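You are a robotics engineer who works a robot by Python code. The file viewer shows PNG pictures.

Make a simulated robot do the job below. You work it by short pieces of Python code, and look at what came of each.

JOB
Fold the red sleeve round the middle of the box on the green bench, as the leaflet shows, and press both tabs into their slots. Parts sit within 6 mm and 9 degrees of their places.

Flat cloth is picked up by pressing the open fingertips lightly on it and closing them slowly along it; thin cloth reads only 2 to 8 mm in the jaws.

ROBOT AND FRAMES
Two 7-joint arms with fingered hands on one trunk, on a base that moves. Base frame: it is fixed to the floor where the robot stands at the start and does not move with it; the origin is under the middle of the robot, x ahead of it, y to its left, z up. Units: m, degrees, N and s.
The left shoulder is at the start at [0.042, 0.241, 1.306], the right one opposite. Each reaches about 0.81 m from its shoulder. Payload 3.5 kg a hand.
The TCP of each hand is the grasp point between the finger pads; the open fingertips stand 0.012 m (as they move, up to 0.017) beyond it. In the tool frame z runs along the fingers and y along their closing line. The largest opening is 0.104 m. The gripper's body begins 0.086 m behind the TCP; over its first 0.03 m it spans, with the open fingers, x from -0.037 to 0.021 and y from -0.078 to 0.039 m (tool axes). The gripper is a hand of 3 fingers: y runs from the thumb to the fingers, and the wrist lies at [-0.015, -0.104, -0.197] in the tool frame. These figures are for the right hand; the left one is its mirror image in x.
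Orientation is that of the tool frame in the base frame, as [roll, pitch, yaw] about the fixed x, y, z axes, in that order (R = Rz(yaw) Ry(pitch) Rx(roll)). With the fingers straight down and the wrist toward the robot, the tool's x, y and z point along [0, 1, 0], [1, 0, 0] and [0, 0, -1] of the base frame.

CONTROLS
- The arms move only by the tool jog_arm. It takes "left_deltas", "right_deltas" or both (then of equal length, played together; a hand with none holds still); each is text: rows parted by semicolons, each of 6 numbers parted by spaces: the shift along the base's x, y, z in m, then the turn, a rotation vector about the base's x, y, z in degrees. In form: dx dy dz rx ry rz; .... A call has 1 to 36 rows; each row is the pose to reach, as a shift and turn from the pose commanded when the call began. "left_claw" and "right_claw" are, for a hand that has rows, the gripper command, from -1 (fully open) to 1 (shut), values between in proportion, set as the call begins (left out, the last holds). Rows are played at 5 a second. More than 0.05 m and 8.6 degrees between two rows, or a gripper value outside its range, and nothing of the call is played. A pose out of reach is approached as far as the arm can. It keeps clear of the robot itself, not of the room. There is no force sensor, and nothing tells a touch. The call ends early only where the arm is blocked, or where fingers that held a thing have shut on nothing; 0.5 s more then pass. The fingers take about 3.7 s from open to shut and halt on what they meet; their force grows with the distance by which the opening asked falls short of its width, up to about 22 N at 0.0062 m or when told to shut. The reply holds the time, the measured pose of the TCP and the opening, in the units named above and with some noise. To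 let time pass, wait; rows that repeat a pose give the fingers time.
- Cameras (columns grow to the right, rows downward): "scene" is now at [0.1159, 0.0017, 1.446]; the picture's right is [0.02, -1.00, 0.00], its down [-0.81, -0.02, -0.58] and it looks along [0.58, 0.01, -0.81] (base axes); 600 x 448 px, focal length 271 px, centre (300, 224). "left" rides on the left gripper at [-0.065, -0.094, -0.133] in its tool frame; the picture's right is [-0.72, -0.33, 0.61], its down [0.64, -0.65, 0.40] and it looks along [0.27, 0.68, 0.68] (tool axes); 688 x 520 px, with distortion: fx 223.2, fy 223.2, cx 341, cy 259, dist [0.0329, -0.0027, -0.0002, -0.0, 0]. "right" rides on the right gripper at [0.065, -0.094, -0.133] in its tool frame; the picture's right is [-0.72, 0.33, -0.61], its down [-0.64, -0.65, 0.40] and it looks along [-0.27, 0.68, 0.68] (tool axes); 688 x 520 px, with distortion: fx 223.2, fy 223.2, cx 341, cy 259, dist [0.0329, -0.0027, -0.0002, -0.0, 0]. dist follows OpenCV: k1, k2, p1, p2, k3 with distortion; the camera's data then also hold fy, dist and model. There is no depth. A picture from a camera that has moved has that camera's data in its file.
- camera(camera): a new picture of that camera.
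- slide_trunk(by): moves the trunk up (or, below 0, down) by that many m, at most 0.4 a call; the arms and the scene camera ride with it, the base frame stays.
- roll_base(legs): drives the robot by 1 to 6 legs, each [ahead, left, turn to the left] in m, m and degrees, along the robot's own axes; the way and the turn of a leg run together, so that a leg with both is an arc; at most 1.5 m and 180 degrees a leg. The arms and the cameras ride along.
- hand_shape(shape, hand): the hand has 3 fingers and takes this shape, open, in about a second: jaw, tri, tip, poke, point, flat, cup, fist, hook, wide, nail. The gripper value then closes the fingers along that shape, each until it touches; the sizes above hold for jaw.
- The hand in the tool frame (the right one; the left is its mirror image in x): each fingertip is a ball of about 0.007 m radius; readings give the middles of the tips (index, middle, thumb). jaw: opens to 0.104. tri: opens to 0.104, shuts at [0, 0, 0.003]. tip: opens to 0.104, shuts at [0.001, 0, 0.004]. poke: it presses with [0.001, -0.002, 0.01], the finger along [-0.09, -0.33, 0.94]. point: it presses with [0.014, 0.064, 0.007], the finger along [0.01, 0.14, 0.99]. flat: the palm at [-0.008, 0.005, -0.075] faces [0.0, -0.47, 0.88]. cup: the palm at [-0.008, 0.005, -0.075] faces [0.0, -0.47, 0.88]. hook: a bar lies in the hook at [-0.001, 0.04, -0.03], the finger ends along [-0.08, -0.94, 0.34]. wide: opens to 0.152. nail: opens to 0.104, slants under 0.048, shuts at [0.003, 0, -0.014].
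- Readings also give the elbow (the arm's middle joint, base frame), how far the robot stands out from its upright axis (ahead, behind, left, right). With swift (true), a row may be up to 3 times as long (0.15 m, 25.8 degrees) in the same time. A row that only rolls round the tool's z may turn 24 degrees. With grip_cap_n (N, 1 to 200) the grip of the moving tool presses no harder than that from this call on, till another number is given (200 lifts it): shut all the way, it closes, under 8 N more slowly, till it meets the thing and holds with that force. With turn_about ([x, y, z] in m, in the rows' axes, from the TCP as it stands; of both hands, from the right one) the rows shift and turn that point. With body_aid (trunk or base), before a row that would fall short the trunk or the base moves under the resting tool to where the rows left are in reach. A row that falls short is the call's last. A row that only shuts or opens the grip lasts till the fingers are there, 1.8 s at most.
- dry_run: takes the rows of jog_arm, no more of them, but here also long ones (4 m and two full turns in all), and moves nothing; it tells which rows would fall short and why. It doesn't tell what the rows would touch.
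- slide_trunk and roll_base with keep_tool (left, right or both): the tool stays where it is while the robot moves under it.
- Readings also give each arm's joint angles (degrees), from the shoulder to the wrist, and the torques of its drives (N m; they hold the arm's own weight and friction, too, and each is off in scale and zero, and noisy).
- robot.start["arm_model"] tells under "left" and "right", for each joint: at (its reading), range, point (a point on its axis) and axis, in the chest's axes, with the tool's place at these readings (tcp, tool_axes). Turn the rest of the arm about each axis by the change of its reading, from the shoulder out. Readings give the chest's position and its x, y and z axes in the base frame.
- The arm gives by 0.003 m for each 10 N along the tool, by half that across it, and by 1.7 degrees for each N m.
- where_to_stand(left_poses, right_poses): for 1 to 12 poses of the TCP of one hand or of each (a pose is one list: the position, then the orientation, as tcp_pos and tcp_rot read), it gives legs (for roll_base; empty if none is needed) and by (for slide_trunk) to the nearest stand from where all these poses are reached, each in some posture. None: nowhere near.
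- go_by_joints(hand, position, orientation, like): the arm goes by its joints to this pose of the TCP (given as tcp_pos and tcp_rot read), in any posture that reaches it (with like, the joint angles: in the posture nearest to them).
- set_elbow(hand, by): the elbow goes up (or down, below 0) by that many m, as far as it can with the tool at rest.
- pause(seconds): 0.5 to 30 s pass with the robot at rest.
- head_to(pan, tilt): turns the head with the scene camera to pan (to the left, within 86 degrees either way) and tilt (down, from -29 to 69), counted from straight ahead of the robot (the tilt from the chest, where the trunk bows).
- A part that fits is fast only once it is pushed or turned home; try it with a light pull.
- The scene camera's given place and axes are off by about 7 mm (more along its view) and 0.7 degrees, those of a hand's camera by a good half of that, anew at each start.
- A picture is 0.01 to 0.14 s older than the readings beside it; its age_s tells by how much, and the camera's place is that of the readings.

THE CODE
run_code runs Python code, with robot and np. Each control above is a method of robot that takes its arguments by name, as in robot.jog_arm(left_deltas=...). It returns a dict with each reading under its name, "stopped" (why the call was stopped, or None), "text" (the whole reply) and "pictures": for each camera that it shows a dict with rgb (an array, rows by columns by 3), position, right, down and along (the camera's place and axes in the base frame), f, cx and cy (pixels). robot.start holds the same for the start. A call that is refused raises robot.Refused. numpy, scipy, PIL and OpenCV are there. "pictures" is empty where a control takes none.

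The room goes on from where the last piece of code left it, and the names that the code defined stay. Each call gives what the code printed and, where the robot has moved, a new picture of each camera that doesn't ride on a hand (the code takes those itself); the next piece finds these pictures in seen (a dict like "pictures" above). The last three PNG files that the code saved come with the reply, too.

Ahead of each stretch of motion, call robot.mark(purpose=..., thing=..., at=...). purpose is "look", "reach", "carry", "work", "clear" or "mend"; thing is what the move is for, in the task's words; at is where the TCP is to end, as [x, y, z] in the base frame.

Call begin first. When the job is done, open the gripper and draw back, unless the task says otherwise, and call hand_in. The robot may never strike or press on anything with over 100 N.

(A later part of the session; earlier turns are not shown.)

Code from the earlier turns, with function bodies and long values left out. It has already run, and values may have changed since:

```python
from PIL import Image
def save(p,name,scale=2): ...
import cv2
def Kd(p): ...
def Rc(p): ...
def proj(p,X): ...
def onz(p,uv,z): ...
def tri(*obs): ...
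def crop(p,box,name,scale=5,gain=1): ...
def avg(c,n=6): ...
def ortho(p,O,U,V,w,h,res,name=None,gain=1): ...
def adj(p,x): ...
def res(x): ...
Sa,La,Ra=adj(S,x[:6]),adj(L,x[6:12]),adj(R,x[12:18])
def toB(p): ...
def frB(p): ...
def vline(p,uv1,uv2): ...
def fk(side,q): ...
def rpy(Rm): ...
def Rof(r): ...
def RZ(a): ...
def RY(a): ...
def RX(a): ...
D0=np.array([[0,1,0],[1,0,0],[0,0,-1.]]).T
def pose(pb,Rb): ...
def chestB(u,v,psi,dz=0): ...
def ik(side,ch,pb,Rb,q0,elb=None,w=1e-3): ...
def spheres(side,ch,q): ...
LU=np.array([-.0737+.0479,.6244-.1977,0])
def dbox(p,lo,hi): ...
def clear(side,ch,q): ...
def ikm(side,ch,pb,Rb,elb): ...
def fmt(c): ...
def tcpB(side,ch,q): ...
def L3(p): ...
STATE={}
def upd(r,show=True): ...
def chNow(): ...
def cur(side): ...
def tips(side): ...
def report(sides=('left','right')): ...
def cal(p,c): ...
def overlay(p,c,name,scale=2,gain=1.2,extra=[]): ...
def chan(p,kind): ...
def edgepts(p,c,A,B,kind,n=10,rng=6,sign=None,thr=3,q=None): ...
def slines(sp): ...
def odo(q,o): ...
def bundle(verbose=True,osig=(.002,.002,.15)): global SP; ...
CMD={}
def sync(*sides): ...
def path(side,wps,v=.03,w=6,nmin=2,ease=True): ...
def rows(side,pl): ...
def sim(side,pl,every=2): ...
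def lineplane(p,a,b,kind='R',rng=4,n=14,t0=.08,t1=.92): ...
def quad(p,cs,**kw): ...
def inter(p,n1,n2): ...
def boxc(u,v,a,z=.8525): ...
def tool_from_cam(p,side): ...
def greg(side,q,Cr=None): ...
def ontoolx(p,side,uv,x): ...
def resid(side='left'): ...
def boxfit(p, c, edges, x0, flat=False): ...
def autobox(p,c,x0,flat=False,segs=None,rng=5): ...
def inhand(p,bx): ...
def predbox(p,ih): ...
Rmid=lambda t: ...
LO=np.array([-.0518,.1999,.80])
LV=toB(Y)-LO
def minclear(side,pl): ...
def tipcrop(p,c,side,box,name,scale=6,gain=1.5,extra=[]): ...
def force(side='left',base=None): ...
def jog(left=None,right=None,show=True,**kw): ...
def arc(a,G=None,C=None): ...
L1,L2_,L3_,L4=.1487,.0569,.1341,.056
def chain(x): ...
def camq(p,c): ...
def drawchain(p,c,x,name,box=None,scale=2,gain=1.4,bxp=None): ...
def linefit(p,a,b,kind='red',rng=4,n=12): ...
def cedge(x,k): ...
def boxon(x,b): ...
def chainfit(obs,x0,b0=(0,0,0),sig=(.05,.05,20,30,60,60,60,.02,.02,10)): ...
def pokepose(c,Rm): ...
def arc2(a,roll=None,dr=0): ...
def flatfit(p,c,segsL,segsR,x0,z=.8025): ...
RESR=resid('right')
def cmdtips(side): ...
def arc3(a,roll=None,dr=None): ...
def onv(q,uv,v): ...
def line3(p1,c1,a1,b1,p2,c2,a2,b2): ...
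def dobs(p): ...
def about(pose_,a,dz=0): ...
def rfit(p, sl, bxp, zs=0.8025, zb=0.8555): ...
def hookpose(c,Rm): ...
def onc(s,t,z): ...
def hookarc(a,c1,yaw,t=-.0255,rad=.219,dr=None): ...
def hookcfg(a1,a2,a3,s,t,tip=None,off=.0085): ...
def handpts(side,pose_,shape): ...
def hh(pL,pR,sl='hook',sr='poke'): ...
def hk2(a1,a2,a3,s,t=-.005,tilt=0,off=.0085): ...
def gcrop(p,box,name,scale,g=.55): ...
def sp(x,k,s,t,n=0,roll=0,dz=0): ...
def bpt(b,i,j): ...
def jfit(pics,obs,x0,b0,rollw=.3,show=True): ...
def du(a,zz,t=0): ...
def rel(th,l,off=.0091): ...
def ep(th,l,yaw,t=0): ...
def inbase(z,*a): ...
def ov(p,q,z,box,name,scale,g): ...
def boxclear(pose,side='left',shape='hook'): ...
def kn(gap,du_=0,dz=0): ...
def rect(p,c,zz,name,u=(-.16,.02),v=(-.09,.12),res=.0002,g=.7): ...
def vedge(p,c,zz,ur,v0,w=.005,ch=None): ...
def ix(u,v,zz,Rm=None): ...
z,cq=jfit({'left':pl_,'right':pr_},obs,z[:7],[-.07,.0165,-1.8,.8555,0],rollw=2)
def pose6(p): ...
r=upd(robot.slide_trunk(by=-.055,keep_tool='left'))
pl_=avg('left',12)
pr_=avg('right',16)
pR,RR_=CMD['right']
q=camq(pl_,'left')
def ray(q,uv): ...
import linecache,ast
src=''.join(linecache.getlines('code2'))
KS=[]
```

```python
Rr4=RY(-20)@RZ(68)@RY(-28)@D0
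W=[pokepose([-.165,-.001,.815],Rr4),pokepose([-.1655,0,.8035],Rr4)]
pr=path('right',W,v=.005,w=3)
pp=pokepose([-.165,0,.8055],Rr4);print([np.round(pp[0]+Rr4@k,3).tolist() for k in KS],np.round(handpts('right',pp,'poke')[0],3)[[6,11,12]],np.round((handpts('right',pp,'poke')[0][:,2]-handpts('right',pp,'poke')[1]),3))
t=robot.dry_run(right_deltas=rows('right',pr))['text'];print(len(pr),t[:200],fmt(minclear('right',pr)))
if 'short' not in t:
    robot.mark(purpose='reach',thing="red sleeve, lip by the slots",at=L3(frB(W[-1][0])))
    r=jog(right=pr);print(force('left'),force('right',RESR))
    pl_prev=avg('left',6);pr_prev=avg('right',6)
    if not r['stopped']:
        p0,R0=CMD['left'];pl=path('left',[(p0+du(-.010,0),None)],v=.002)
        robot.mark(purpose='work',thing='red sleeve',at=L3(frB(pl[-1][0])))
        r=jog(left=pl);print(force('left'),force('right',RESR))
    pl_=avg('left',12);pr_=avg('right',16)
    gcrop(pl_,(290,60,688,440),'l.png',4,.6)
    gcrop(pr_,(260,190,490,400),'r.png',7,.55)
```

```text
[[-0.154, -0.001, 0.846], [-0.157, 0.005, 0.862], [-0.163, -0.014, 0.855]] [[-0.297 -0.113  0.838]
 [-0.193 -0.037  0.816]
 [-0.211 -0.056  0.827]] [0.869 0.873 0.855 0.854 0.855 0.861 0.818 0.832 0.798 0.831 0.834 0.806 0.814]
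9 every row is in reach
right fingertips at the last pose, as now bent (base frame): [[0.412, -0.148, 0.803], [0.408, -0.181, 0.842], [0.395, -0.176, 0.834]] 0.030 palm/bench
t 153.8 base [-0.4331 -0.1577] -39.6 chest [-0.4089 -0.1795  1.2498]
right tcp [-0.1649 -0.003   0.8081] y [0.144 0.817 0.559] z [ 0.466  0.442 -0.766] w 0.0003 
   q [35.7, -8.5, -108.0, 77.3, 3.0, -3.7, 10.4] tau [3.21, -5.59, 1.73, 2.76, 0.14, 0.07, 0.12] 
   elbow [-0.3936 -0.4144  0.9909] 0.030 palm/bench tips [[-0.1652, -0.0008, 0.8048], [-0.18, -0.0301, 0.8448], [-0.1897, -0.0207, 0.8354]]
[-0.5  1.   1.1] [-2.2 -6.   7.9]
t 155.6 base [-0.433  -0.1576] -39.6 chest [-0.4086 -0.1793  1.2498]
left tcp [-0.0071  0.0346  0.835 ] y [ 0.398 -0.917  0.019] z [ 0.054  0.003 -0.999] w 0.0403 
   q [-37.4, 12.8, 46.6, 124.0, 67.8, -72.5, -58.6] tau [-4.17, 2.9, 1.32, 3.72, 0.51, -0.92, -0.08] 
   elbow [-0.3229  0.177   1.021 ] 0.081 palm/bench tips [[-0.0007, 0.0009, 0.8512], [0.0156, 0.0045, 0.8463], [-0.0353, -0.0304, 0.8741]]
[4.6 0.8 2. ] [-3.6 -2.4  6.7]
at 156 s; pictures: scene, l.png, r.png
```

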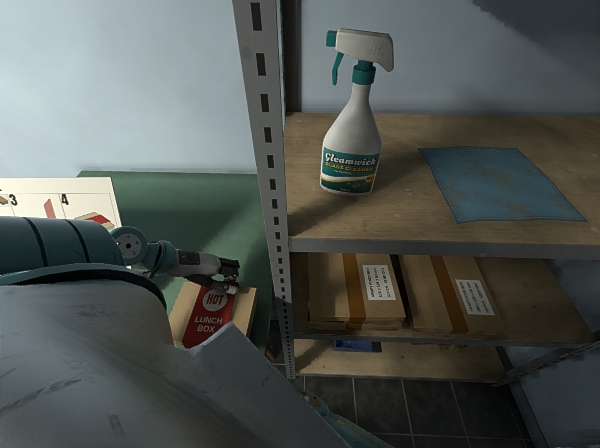

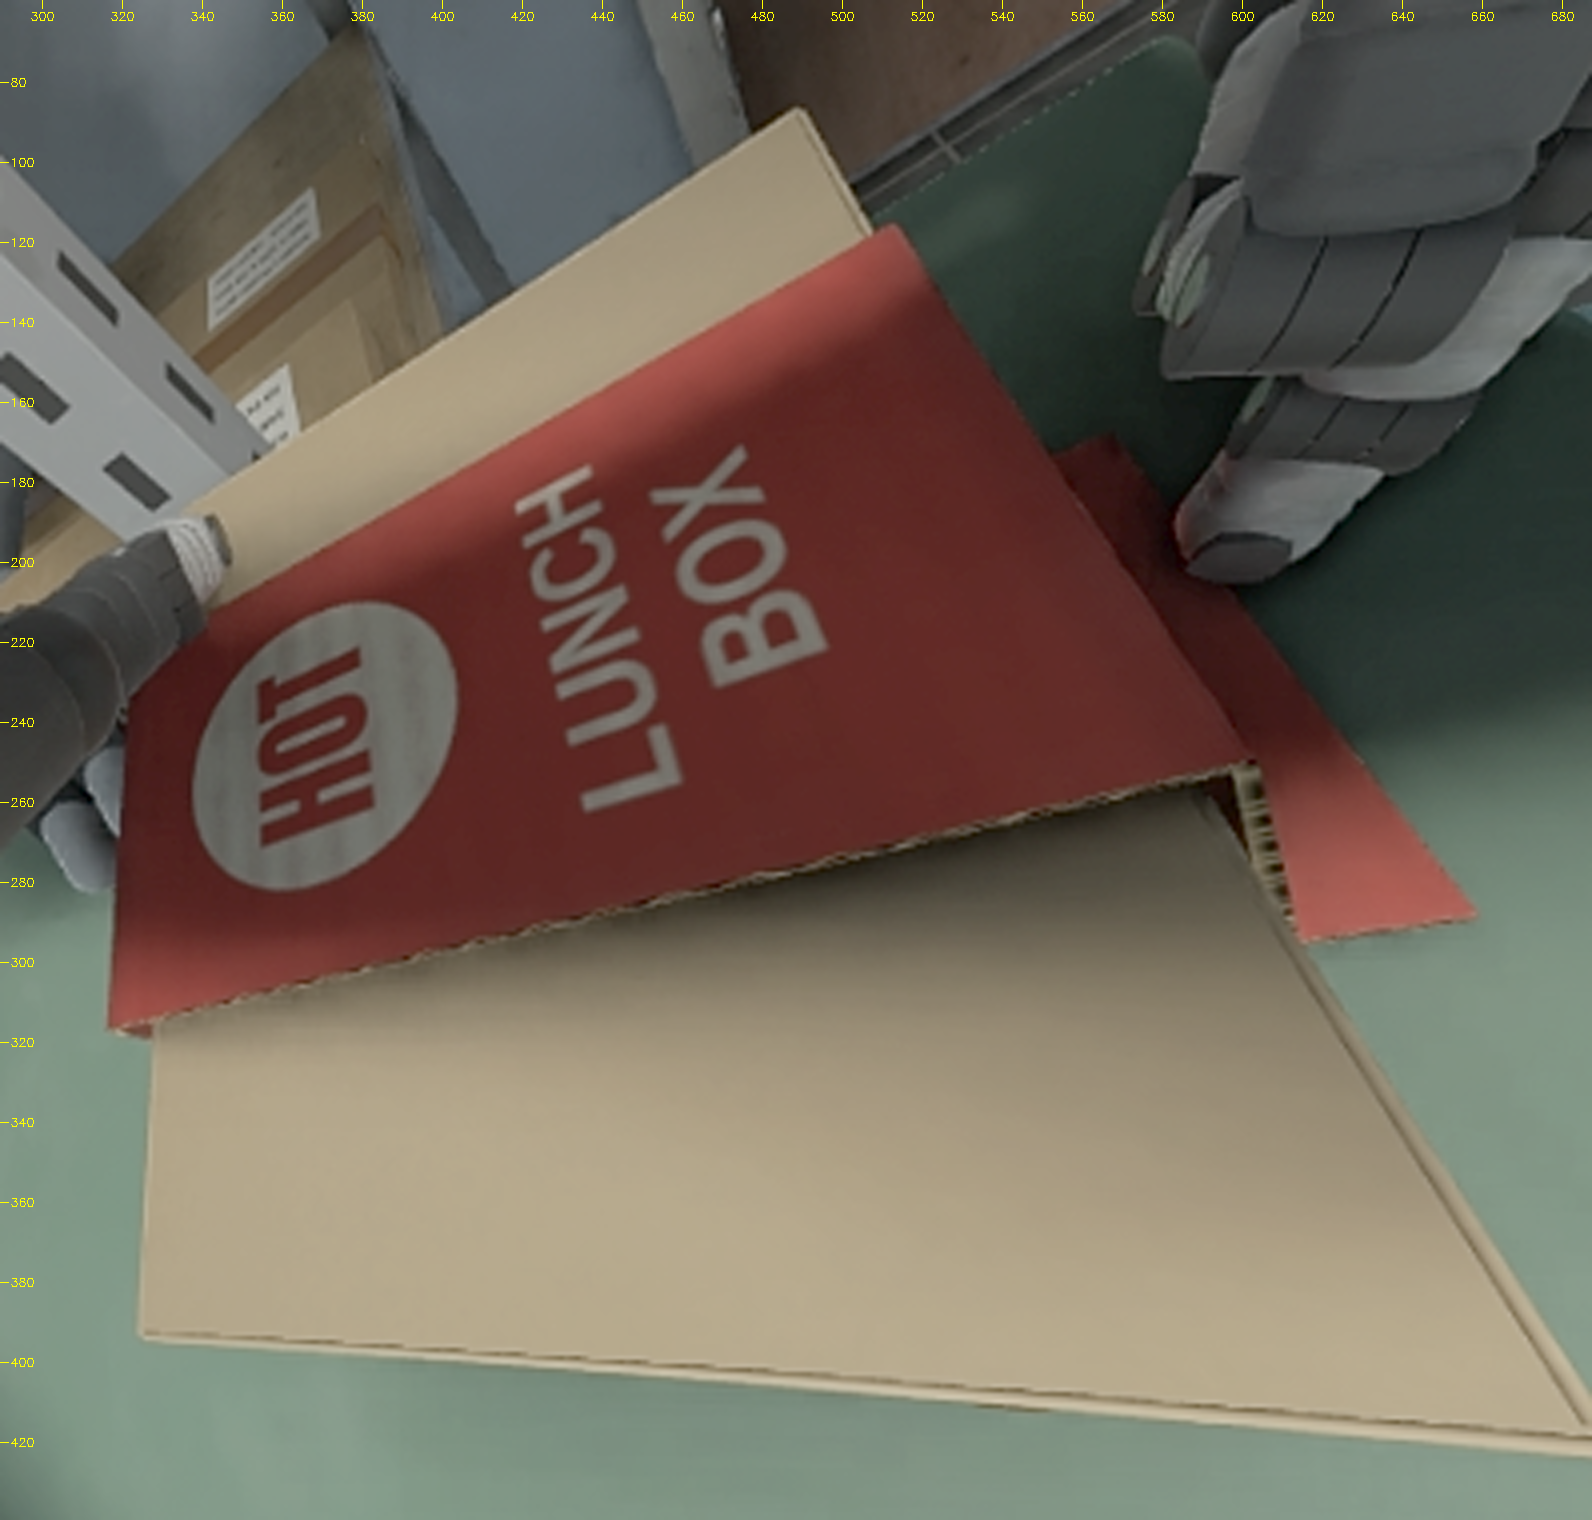

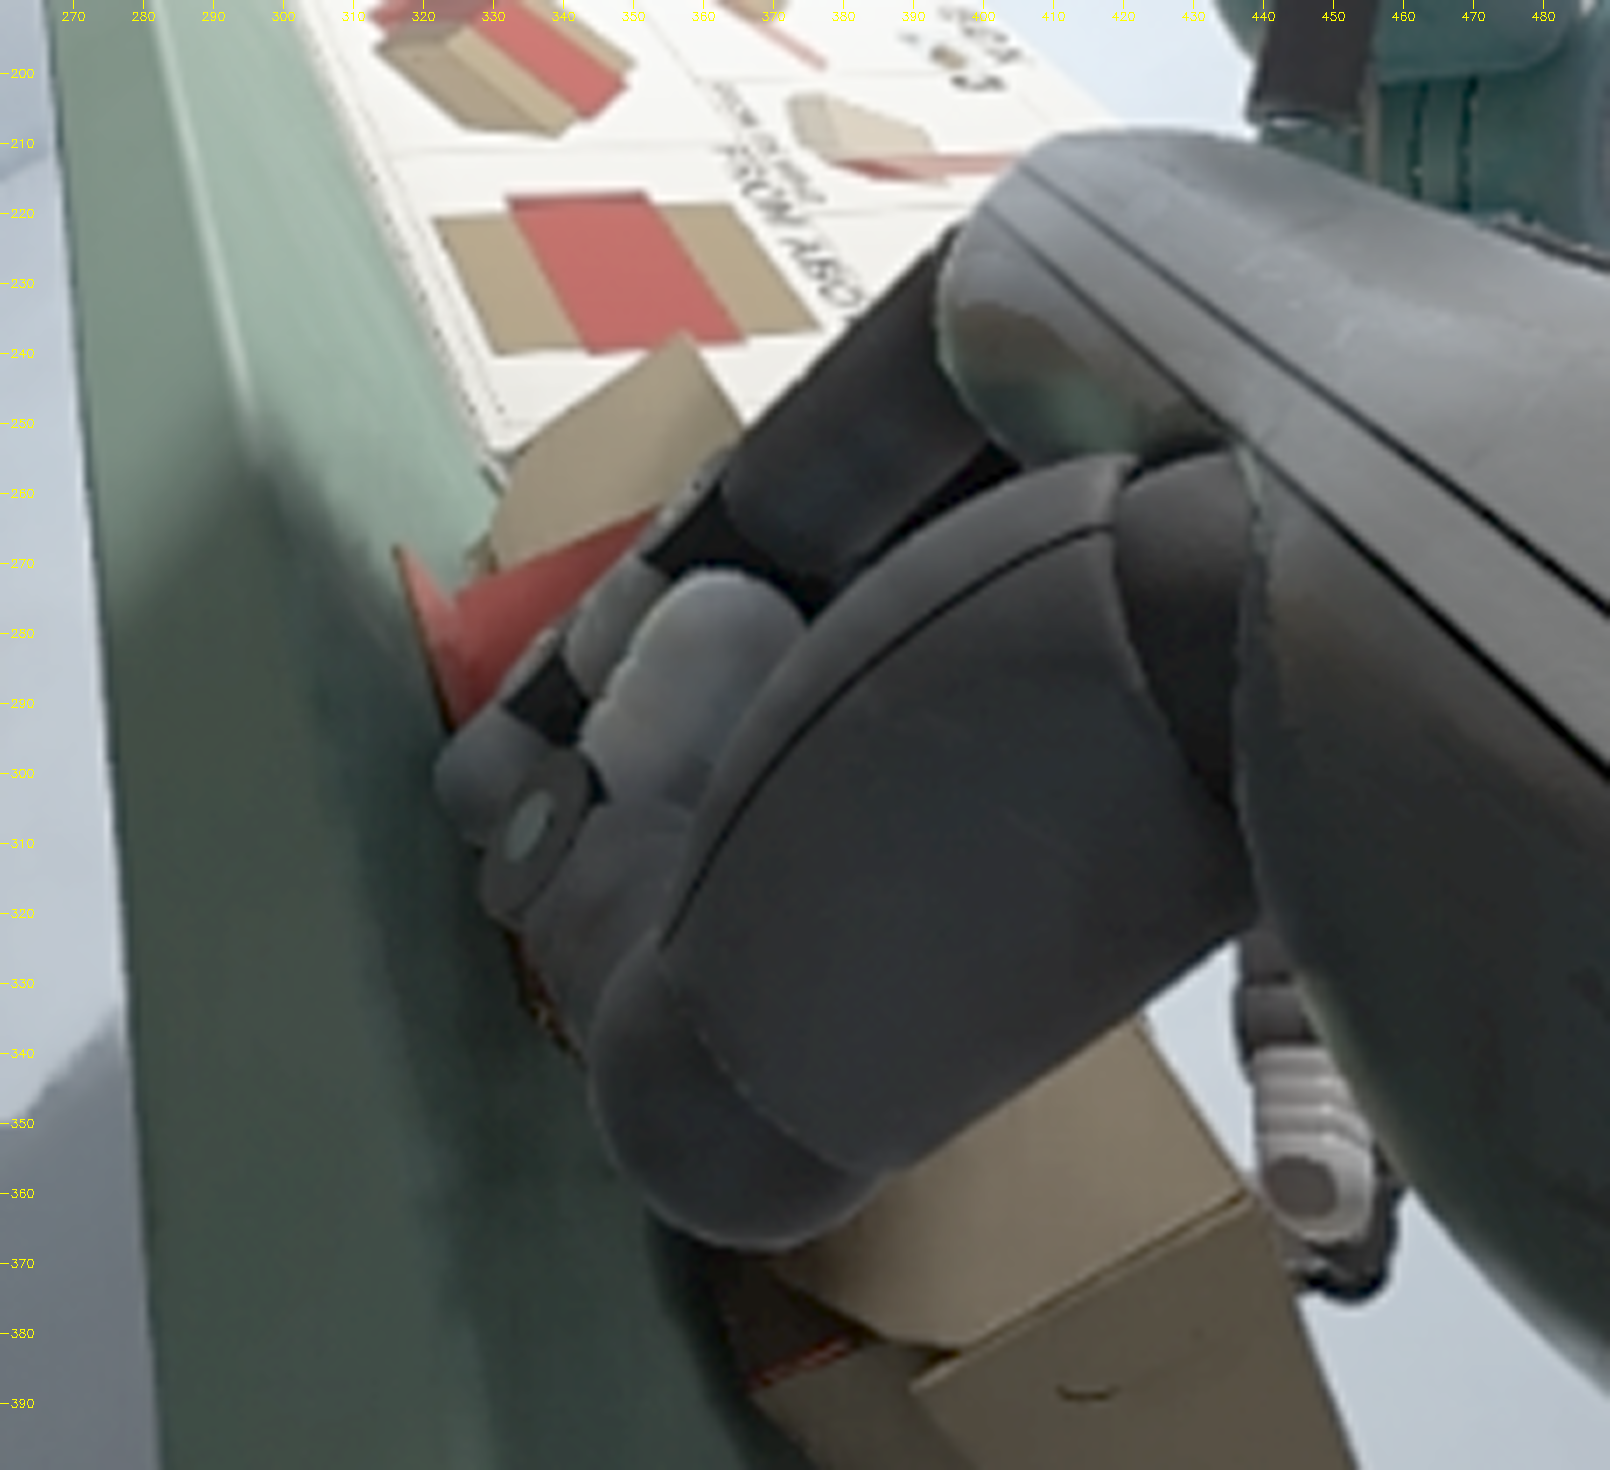

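```python
obs=[('left',(2,0,.04,-.001),(316.3,316.3)),('left',('b',1,1),(324,393.3)),('left',(2,L3_,.04,-.001),(602,249.3)),('left',(2,L3_,-.04,-.001),(511.5,116)),('left',(0,0,.04,.001),(658.6,287.5)),('left',(0,0,-.04,.001),(567,167.5)),('left',('b',-1,-1),(489.5,86))]
z1,cq=jfit({'left':pl_},obs,z[:7],[-.07,.0165,-1.8,.8555,0],rollw=2)
print(LO,LU,LV)
cands=[k for k,v in globals().items() if isinstance(v,dict) and 'rgb' in v and 'position' in v]
for k in cands:print(k,np.round(toB(globals()[k]['position']),3),globals()[k]['rgb'].shape)
import os;print([f for f in os.listdir('.') if f.endswith('png')])
```

```text
sleeve [-0.0135  0.0085 -2.1093  0.6183 84.2553 95.673  81.3552  0.3051] total 261.3 box [-0.0775  0.0127 -3.3299  0.8553  0.2879] cams [ 0.      0.     -0.0002 -0.268   0.3052  0.0053]
res [[0.3, 0.5], [-0.0, 0.0], [-0.4, -0.2], [0.7, -0.0], [0.1, 0.3], [-0.4, -0.5], [-0.0, -0.0]]
box rel (ideal -0.0676,0) [-0.0642  0.0019] c3 [-0.1424  0.0129  0.8587] end [-0.1503  0.0135  0.8033] slot [-0.1486  0.0134  0.8019]
[-0.0518  0.1999  0.8   ] [-0.0258  0.4267  0.    ] [0.1518 0.0077 0.2617]
S [-0.393  0.239  1.446] (448, 600, 3)
L [-0.062  0.302  1.237] (520, 688, 3)
R [-0.265  0.059  1.182] (520, 688, 3)
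Sa [-0.39   0.242  1.445] (448, 600, 3)
La [-0.061  0.301  1.234] (520, 688, 3)
Ra [-0.268  0.059  1.185] (520, 688, 3)
p [-0.252 -0.118  0.918] (520, 688, 3)
q [-0.108  0.096  0.965] (520, 688, 3)
pb [-0.165 -0.047  0.977] (520, 688, 3)
La2 [0.248 0.232 1.131] (520, 688, 3)
p3 [0.239 0.234 0.966] (520, 688, 3)
La3 [0.238 0.233 0.966] (520, 688, 3)
p4 [0.239 0.234 0.966] (520, 688, 3)
La4 [0.238 0.233 0.967] (520, 688, 3)
qr [-0.319 -0.08   1.187] (520, 688, 3)
qs_ [-0.3    0.183  1.453] (448, 600, 3)
p_ [0.093 0.078 1.033] (520, 688, 3)
l_ [0.156 0.099 0.951] (520, 688, 3)
r_ [-0.244 -0.125  0.93 ] (520, 688, 3)
pl_ [-0.113  0.094  0.963] (520, 688, 3)
pr_ [-0.298 -0.113  0.835] (520, 688, 3)
ps_ [-0.321 -0.179  1.454] (448, 600, 3)
pl_prev [-0.104  0.096  0.963] (520, 688, 3)
pr_prev [-0.296 -0.115  0.836] (520, 688, 3)
['r.png', 'a.png', 'c.png', 's.png', 'scene.png', 'l.png', 'left.png', 'b.png', 'right.png']
at 156 s; pictures: none, as the robot has not moved
```

```python
def leaf(p,c,name,raw=False):
    q=cal(p,c) if raw else camq(p,c)
    B_,A_=np.meshgrid(np.linspace(1.05,-.05,1000),np.linspace(1.05,-.05,1400),indexing='ij')
    P=LO+A_.reshape(-1,1)*LU+B_.reshape(-1,1)*LV
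    uv=proj(q,frB(P)).reshape(*A_.shape,2).astype(np.float32)
    Image.fromarray(cv2.remap(p['rgb'],uv[...,0],uv[...,1],cv2.INTER_CUBIC)).save(name)
leaf(Sa,'scene','a.png',True);leaf(La,'left','b.png',True);leaf(Ra,'right','c.png',True)
```

```text
at 156 s; pictures: a.png, b.png, c.png
```

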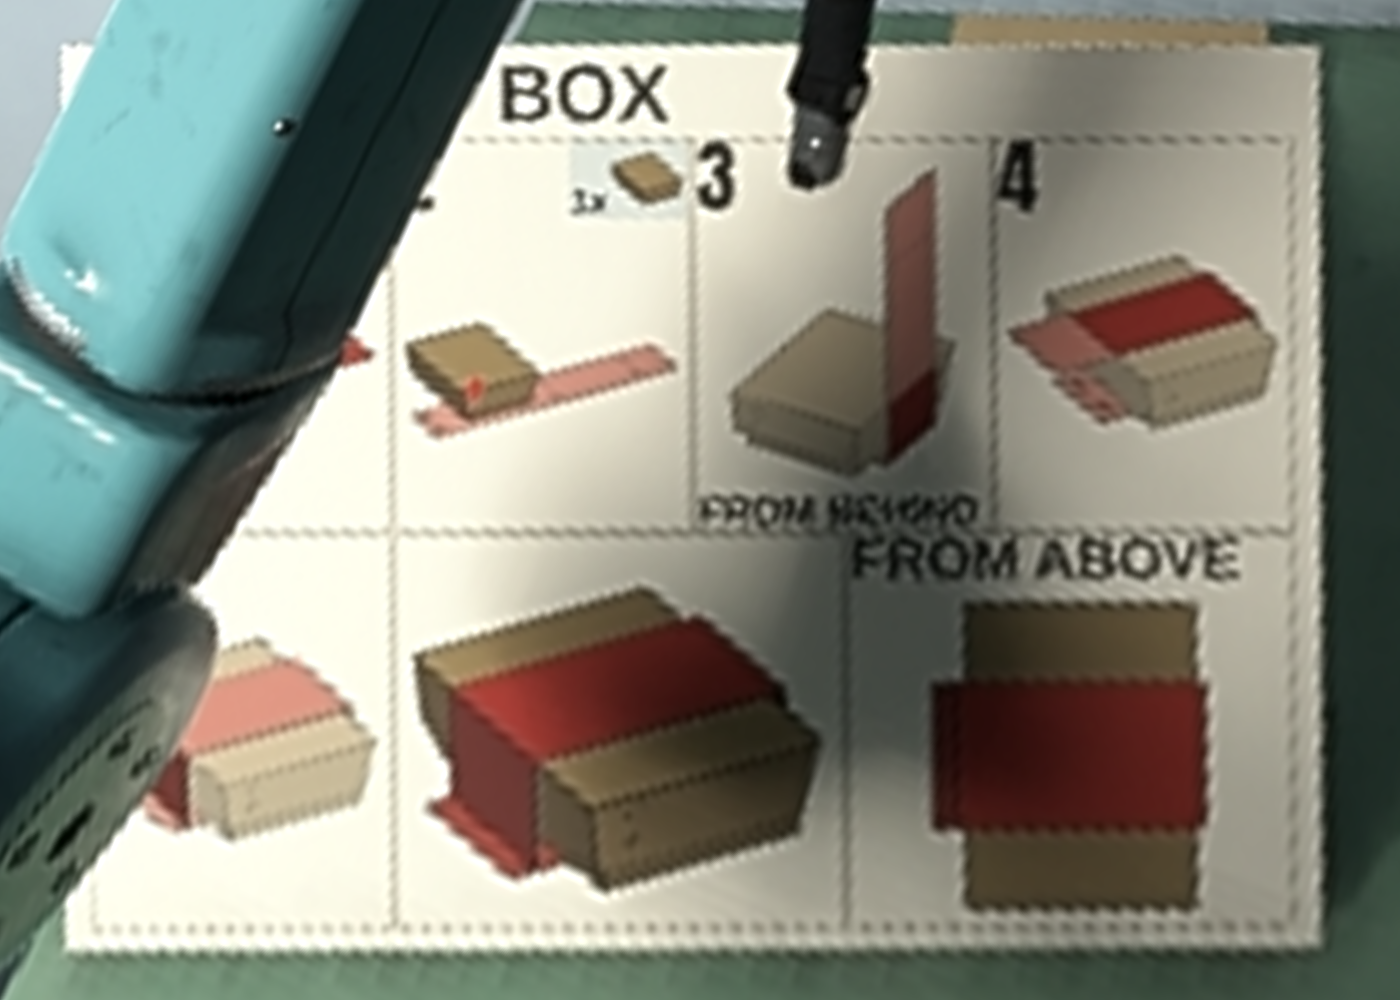

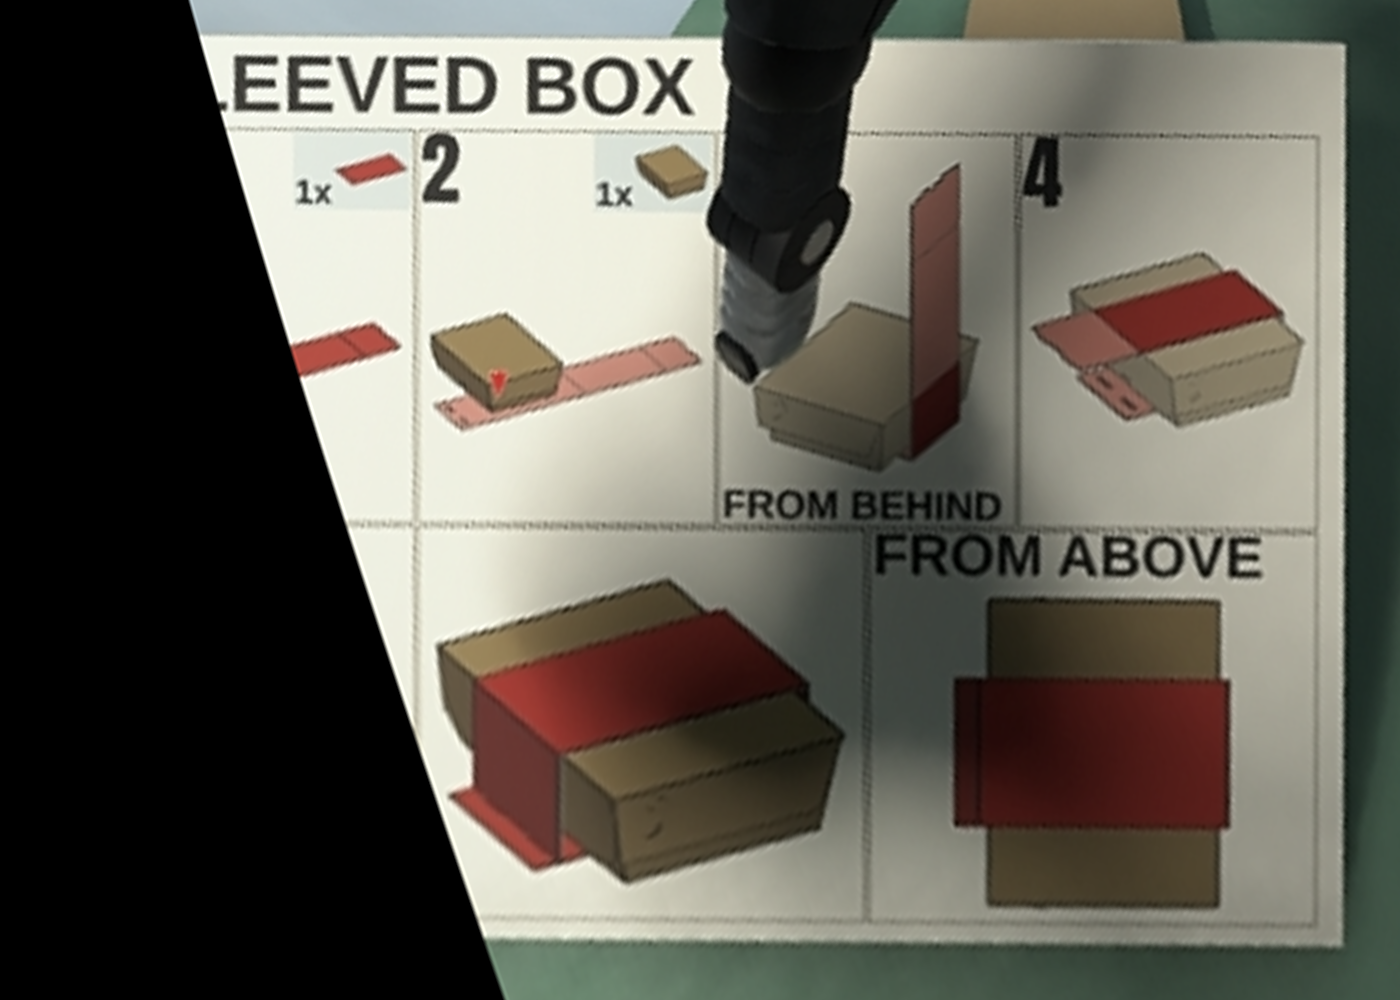

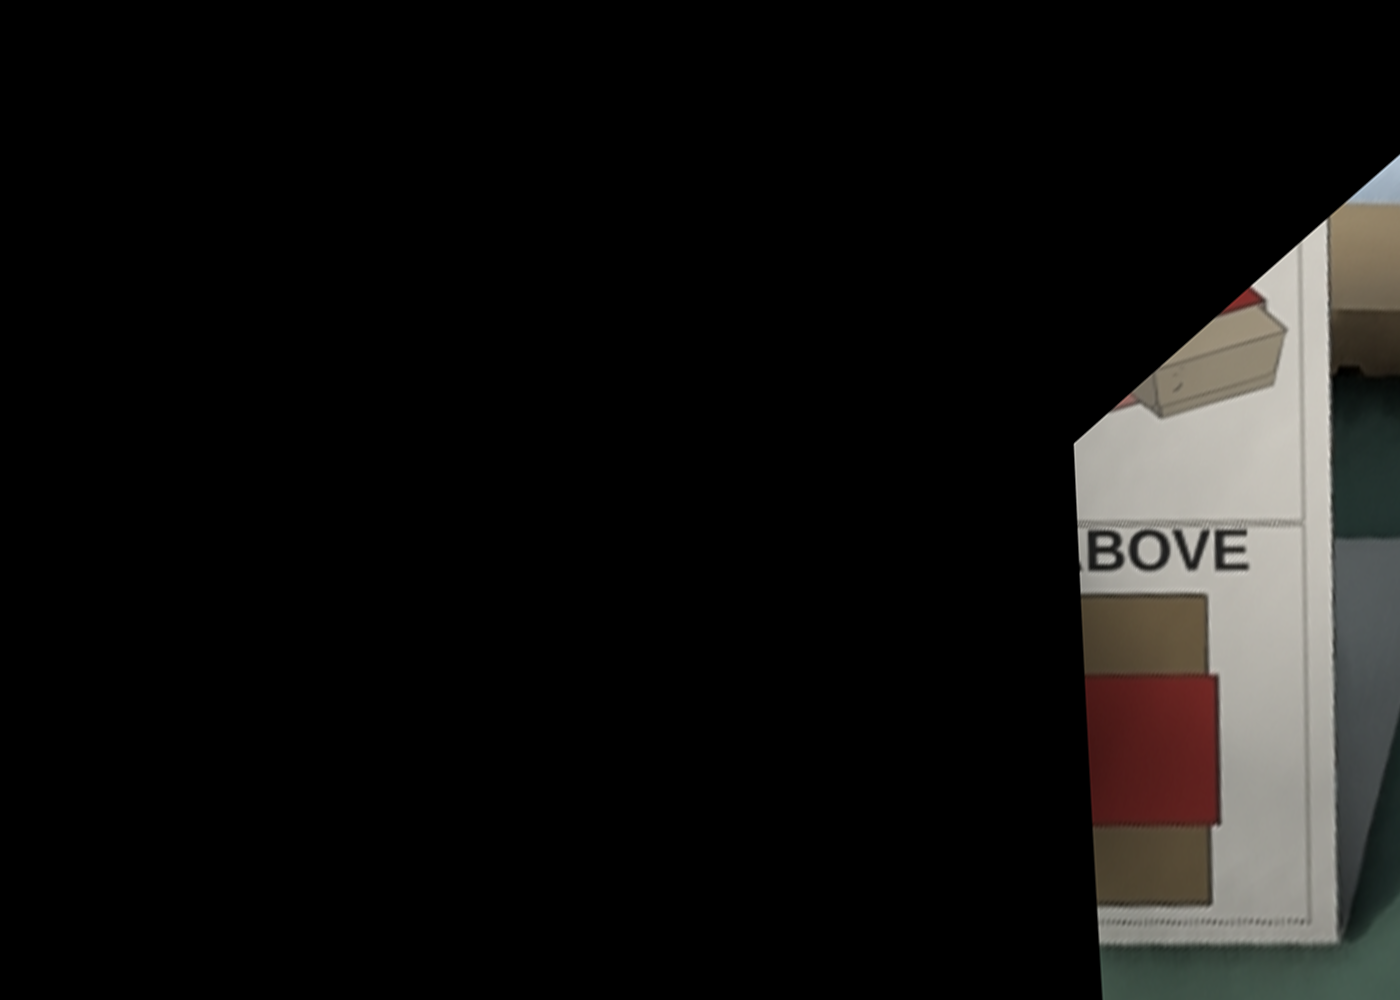

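```python
from scipy.ndimage import map_coordinates
def eline(p,c,A,B,zz,w=3,ch=None,n=25):
    # subpixel edge between picture points A,B -> 3D points on plane zz
    q=camq(p,c);im=p['rgb'].astype(float);s={'r':im[...,0],'g':im[...,1],None:im[...,0]-im[...,1],'l':im.mean(2)}[ch]
    PA,PB=onz(q,A,zz),onz(q,B,zz);uv=proj(q,np.linspace(PA,PB,n));d=np.array(B,float)-A;d/=np.linalg.norm(d);nr=np.array([-d[1],d[0]]);ts=np.linspace(-w,w,61);o=[]
    for u_ in uv:
        v=map_coordinates(s,(u_+ts[:,None]*nr)[:,::-1].T,order=3);g=np.abs(np.gradient(v));o.append(toB(onz(q,u_+ts[np.argmax(g)]*nr,zz)))
    return np.array(o)
P=pl_prev
gcrop(P,(300,60,688,440),'l.png',4,.6)
E={'top back':eline(P,'left',(325.5,235),(322.5,310),.860),'top front':eline(P,'left',(522,114),(562,163),.860),'top left':eline(P,'left',(345,310),(590,246),.860,ch='g'),'top right':eline(P,'left',(350,208),(505,116),.860,ch='g'),
'lip front':eline(P,'left',(625,220),(670,275),.802),'box back':eline(P,'left',(334.3,322),(332.3,388),.8553,ch='r'),'box front L':eline(P,'left',(638,292),(685,362),.8553,ch='r'),'box right':eline(P,'left',(420,131),(488,84),.8553,ch='r')}
for k,v in E.items():
    d=np.linalg.svd(v-v.mean(0))[2][0];print(k,np.round(v.mean(0),4),'ang',round((np.degrees(np.arctan2(d[1],d[0]))+45)%90-45,2),'sd',round(np.std((v-v.mean(0))@[-d[1],d[0],0]),5))
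v=np.concatenate([E['top left']-E['top left'].mean(0),E['top right']-E['top right'].mean(0)]);d=np.linalg.svd(v)[2][0];yy=(np.degrees(np.arctan2(d[1],d[0]))+45)%90-45
print(yy,{k:np.round(RZ(-yy)@(np.median(v,0)-np.median(E['lip front'],0)),4)[:2].tolist() for k,v in E.items()})
```

```text
top back [-0.0019  0.0131  0.86  ] ang -1.84 sd 0.00037
top front [-0.1384 -0.0029  0.86  ] ang -1.84 sd 7e-05
top left [-0.0761  0.0519  0.86  ] ang -2.17 sd 0.00032
top right [-0.082  -0.0291  0.86  ] ang -1.97 sd 0.0001
lip front [-0.1577  0.0366  0.802 ] ang -1.64 sd 8e-05
box back [-0.0065  0.0725  0.8553] ang -3.02 sd 0.00014
box front L [-0.1329  0.079   0.8553] ang -4.06 sd 0.00022
box right [-0.1155 -0.0678  0.8553] ang -3.28 sd 7e-05
-2.077109860989225 {'top back': [0.1566, -0.0179], 'top front': [0.0207, -0.0388], 'top left': [0.0809, 0.0186], 'top right': [0.0781, -0.0631], 'lip front': [0.0, 0.0], 'box back': [0.1499, 0.0413], 'box front L': [0.0232, 0.0433], 'box right': [0.046, -0.1028]}
at 156 s; pictures: l.png
```

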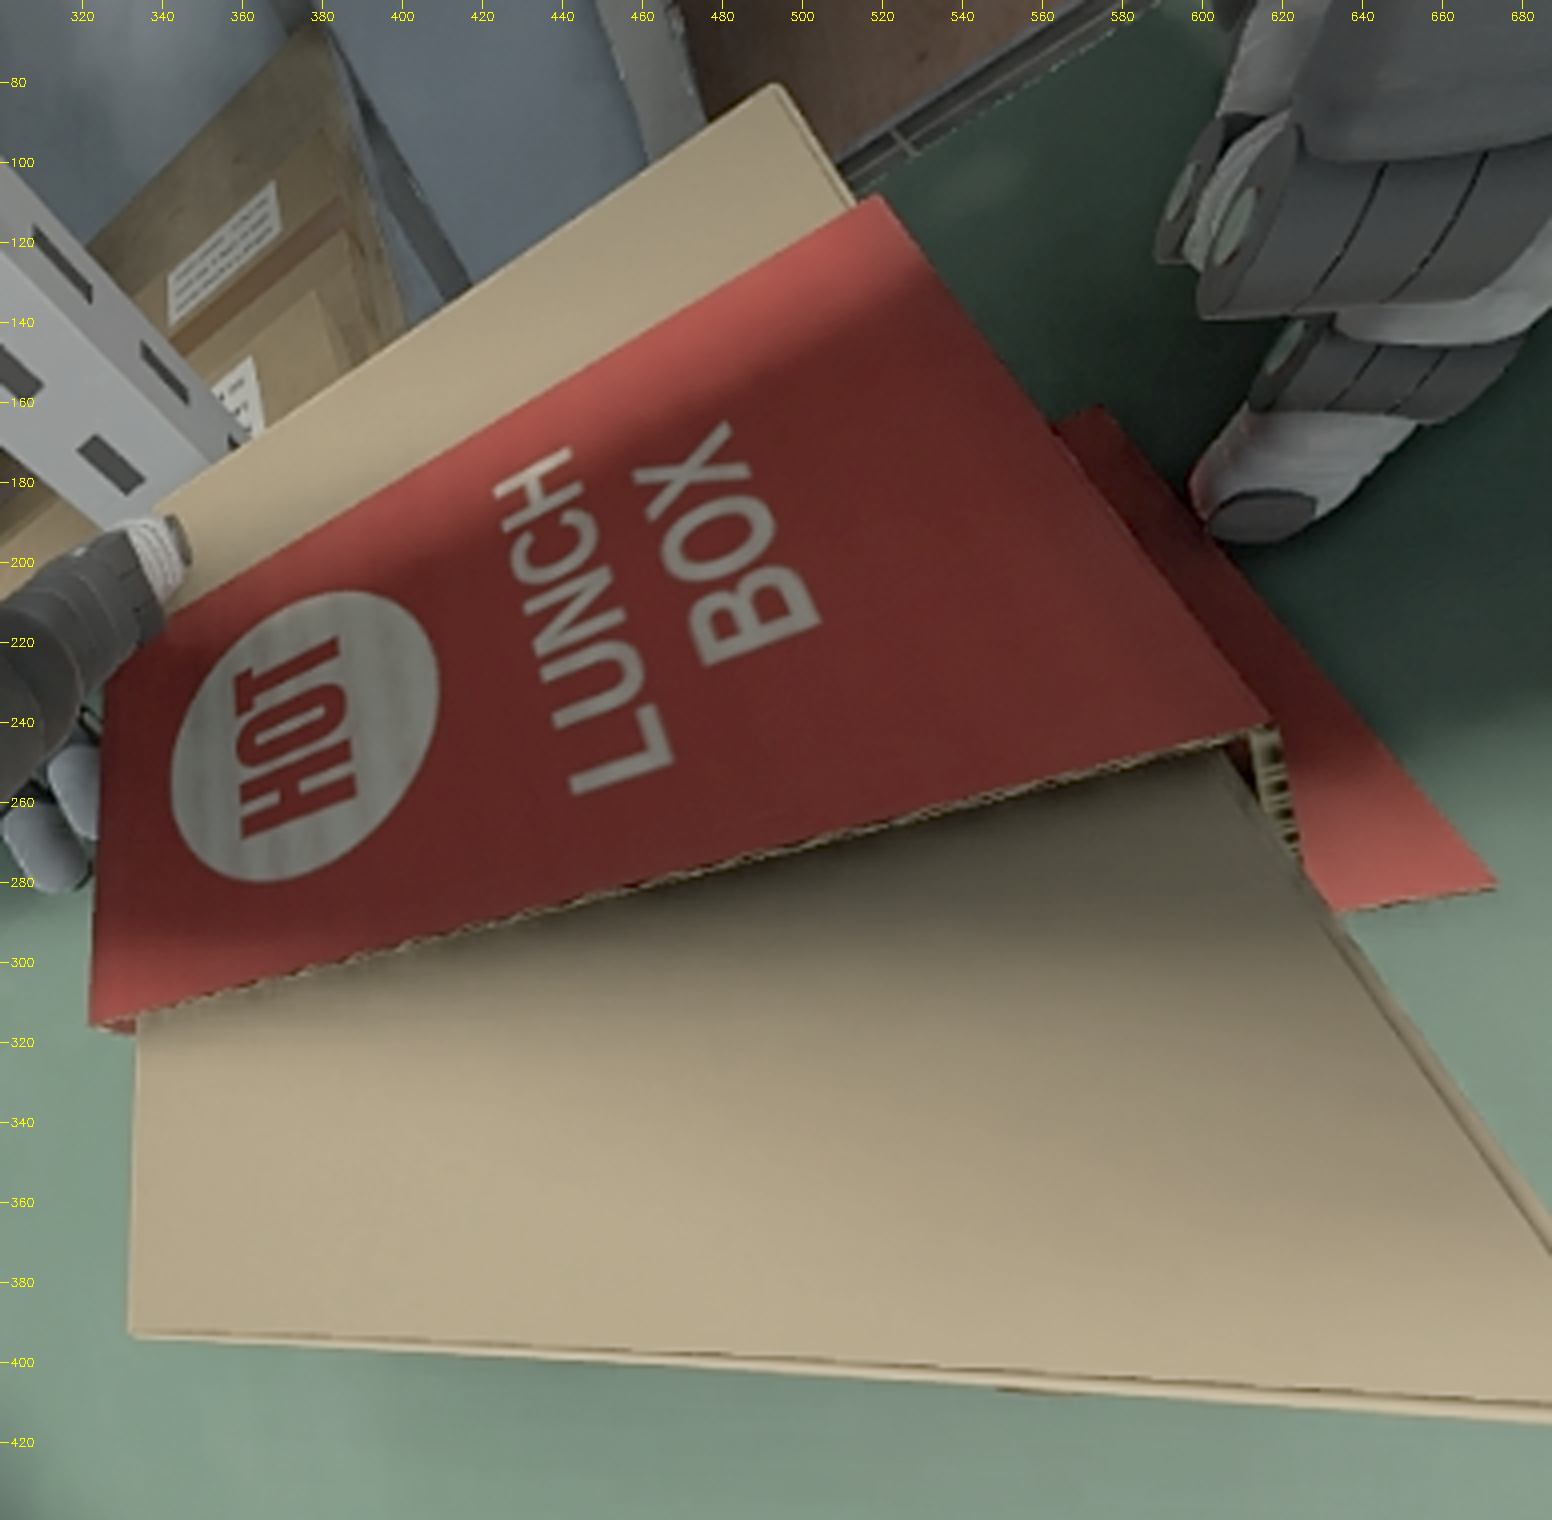

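```python
def meas(P,ref,show=True,keys=None):
    q=camq(P,'left');out={}
    spec={'top back':(.860,None),'top front':(.860,None),'top left':(.860,'g'),'top right':(.860,'g'),'lip front':(.802,None),'box back':(.8553,'r'),'box front L':(.8553,'r'),'box right':(.8553,'r')}
    for k,(A,B) in ref.items():
        out[k]=eline(P,'left',A,B,spec[k][0],ch=spec[k][1])
    v=np.concatenate([out[k]-out[k].mean(0) for k in('top left','top right')]);d=np.linalg.svd(v)[2][0];yy=(np.degrees(np.arctan2(d[1],d[0]))+45)%90-45
    if show:print('yaw',round(yy,2),'lip',np.round(np.median(out['lip front'],0),4),{k:np.round(RZ(-yy)@(np.median(v,0)-np.median(out['lip front'],0)),4)[:2].tolist() for k,v in out.items()})
    return out
ref={'top back':((320.5,240),(317,311)),'top front':((515,122),(551,171)),'top left':((340,311),(578,256)),'top right':((350,209),(498,123)),'lip front':((613,228),(654,282)),'box back':((327.5,323),(324.3,389)),'box front L':((619,299),(668,384)),'box right':((420,130),(484,89))}
E2=meas(pl_,ref)
```

```text
yaw -3.14 lip [-0.1605  0.0364  0.802 ] {'top back': [0.1567, -0.0151], 'top front': [0.02, -0.0381], 'top left': [0.0793, 0.0187], 'top right': [0.0762, -0.0618], 'lip front': [0.0, 0.0], 'box back': [0.1493, 0.0428], 'box front L': [0.0217, 0.045], 'box right': [0.0443, -0.1012]}
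at 156 s; pictures: none, as the robot has not moved
```

```python
p0,R0=CMD['left'];pR,RR_=CMD['right']
pl=path('left',[(p0+du(-.0055,-.0015),None)],v=.0015)
pr=[(pR+du(.001,-.0025)*min(1,(i+1)/3),RR_) for i in range(len(pl))]
t=robot.dry_run(left_deltas=rows('left',pl),right_deltas=rows('right',pr))['text'];print(len(pr),t[:100])
if 'short' not in t:
    robot.mark(purpose='mend',thing='red sleeve, leaning',at=L3(frB(pl[-1][0])))
    r=jog(left=pl,right=pr);print(force('left'),force('right',RESR))
    pl_=avg('left',12);pr_=avg('right',8)
    gcrop(pl_,(290,60,688,440),'l.png',4,.6)
    gcrop(pr_,(260,190,490,440),'r.png',6,.55)
```

```text
6 every row is in reach
left fingertips at the last pose, as now bent (base frame): [[0.557, -0.094, 0
t 156.9 base [-0.433  -0.1576] -39.6 chest [-0.4086 -0.1795  1.2498]
left tcp [-0.0116  0.0359  0.8348] y [ 0.409 -0.912  0.024] z [ 0.056 -0.002 -0.998] w 0.0397 
   q [-38.0, 12.1, 46.8, 124.4, 67.9, -72.1, -58.7] tau [-7.34, 1.15, -0.23, 2.88, 0.58, -2.54, -0.14] 
   elbow [-0.3279  0.1792  1.0237] 0.080 palm/bench tips [[-0.006, 0.0021, 0.8518], [0.0114, 0.0061, 0.8463], [-0.0391, -0.0292, 0.8741]]
right tcp [-0.1668 -0.0012  0.8087] y [0.143 0.812 0.566] z [ 0.466  0.449 -0.762] w 0.0003 
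   q [35.3, -8.6, -107.9, 77.2, 2.9, -3.3, 10.2] tau [5.96, -3.27, 4.19, -0.25, -0.24, -1.21, -0.25] 
   elbow [-0.3934 -0.4102  0.9885] 0.031 palm/bench tips [[-0.1673, 0.0007, 0.8055], [-0.1819, -0.0287, 0.8451], [-0.1916, -0.0192, 0.8358]]
[11.5 -0.2  3.4] [-9.4 -3.4 11. ]
at 157 s; pictures: scene, l.png, r.png
```

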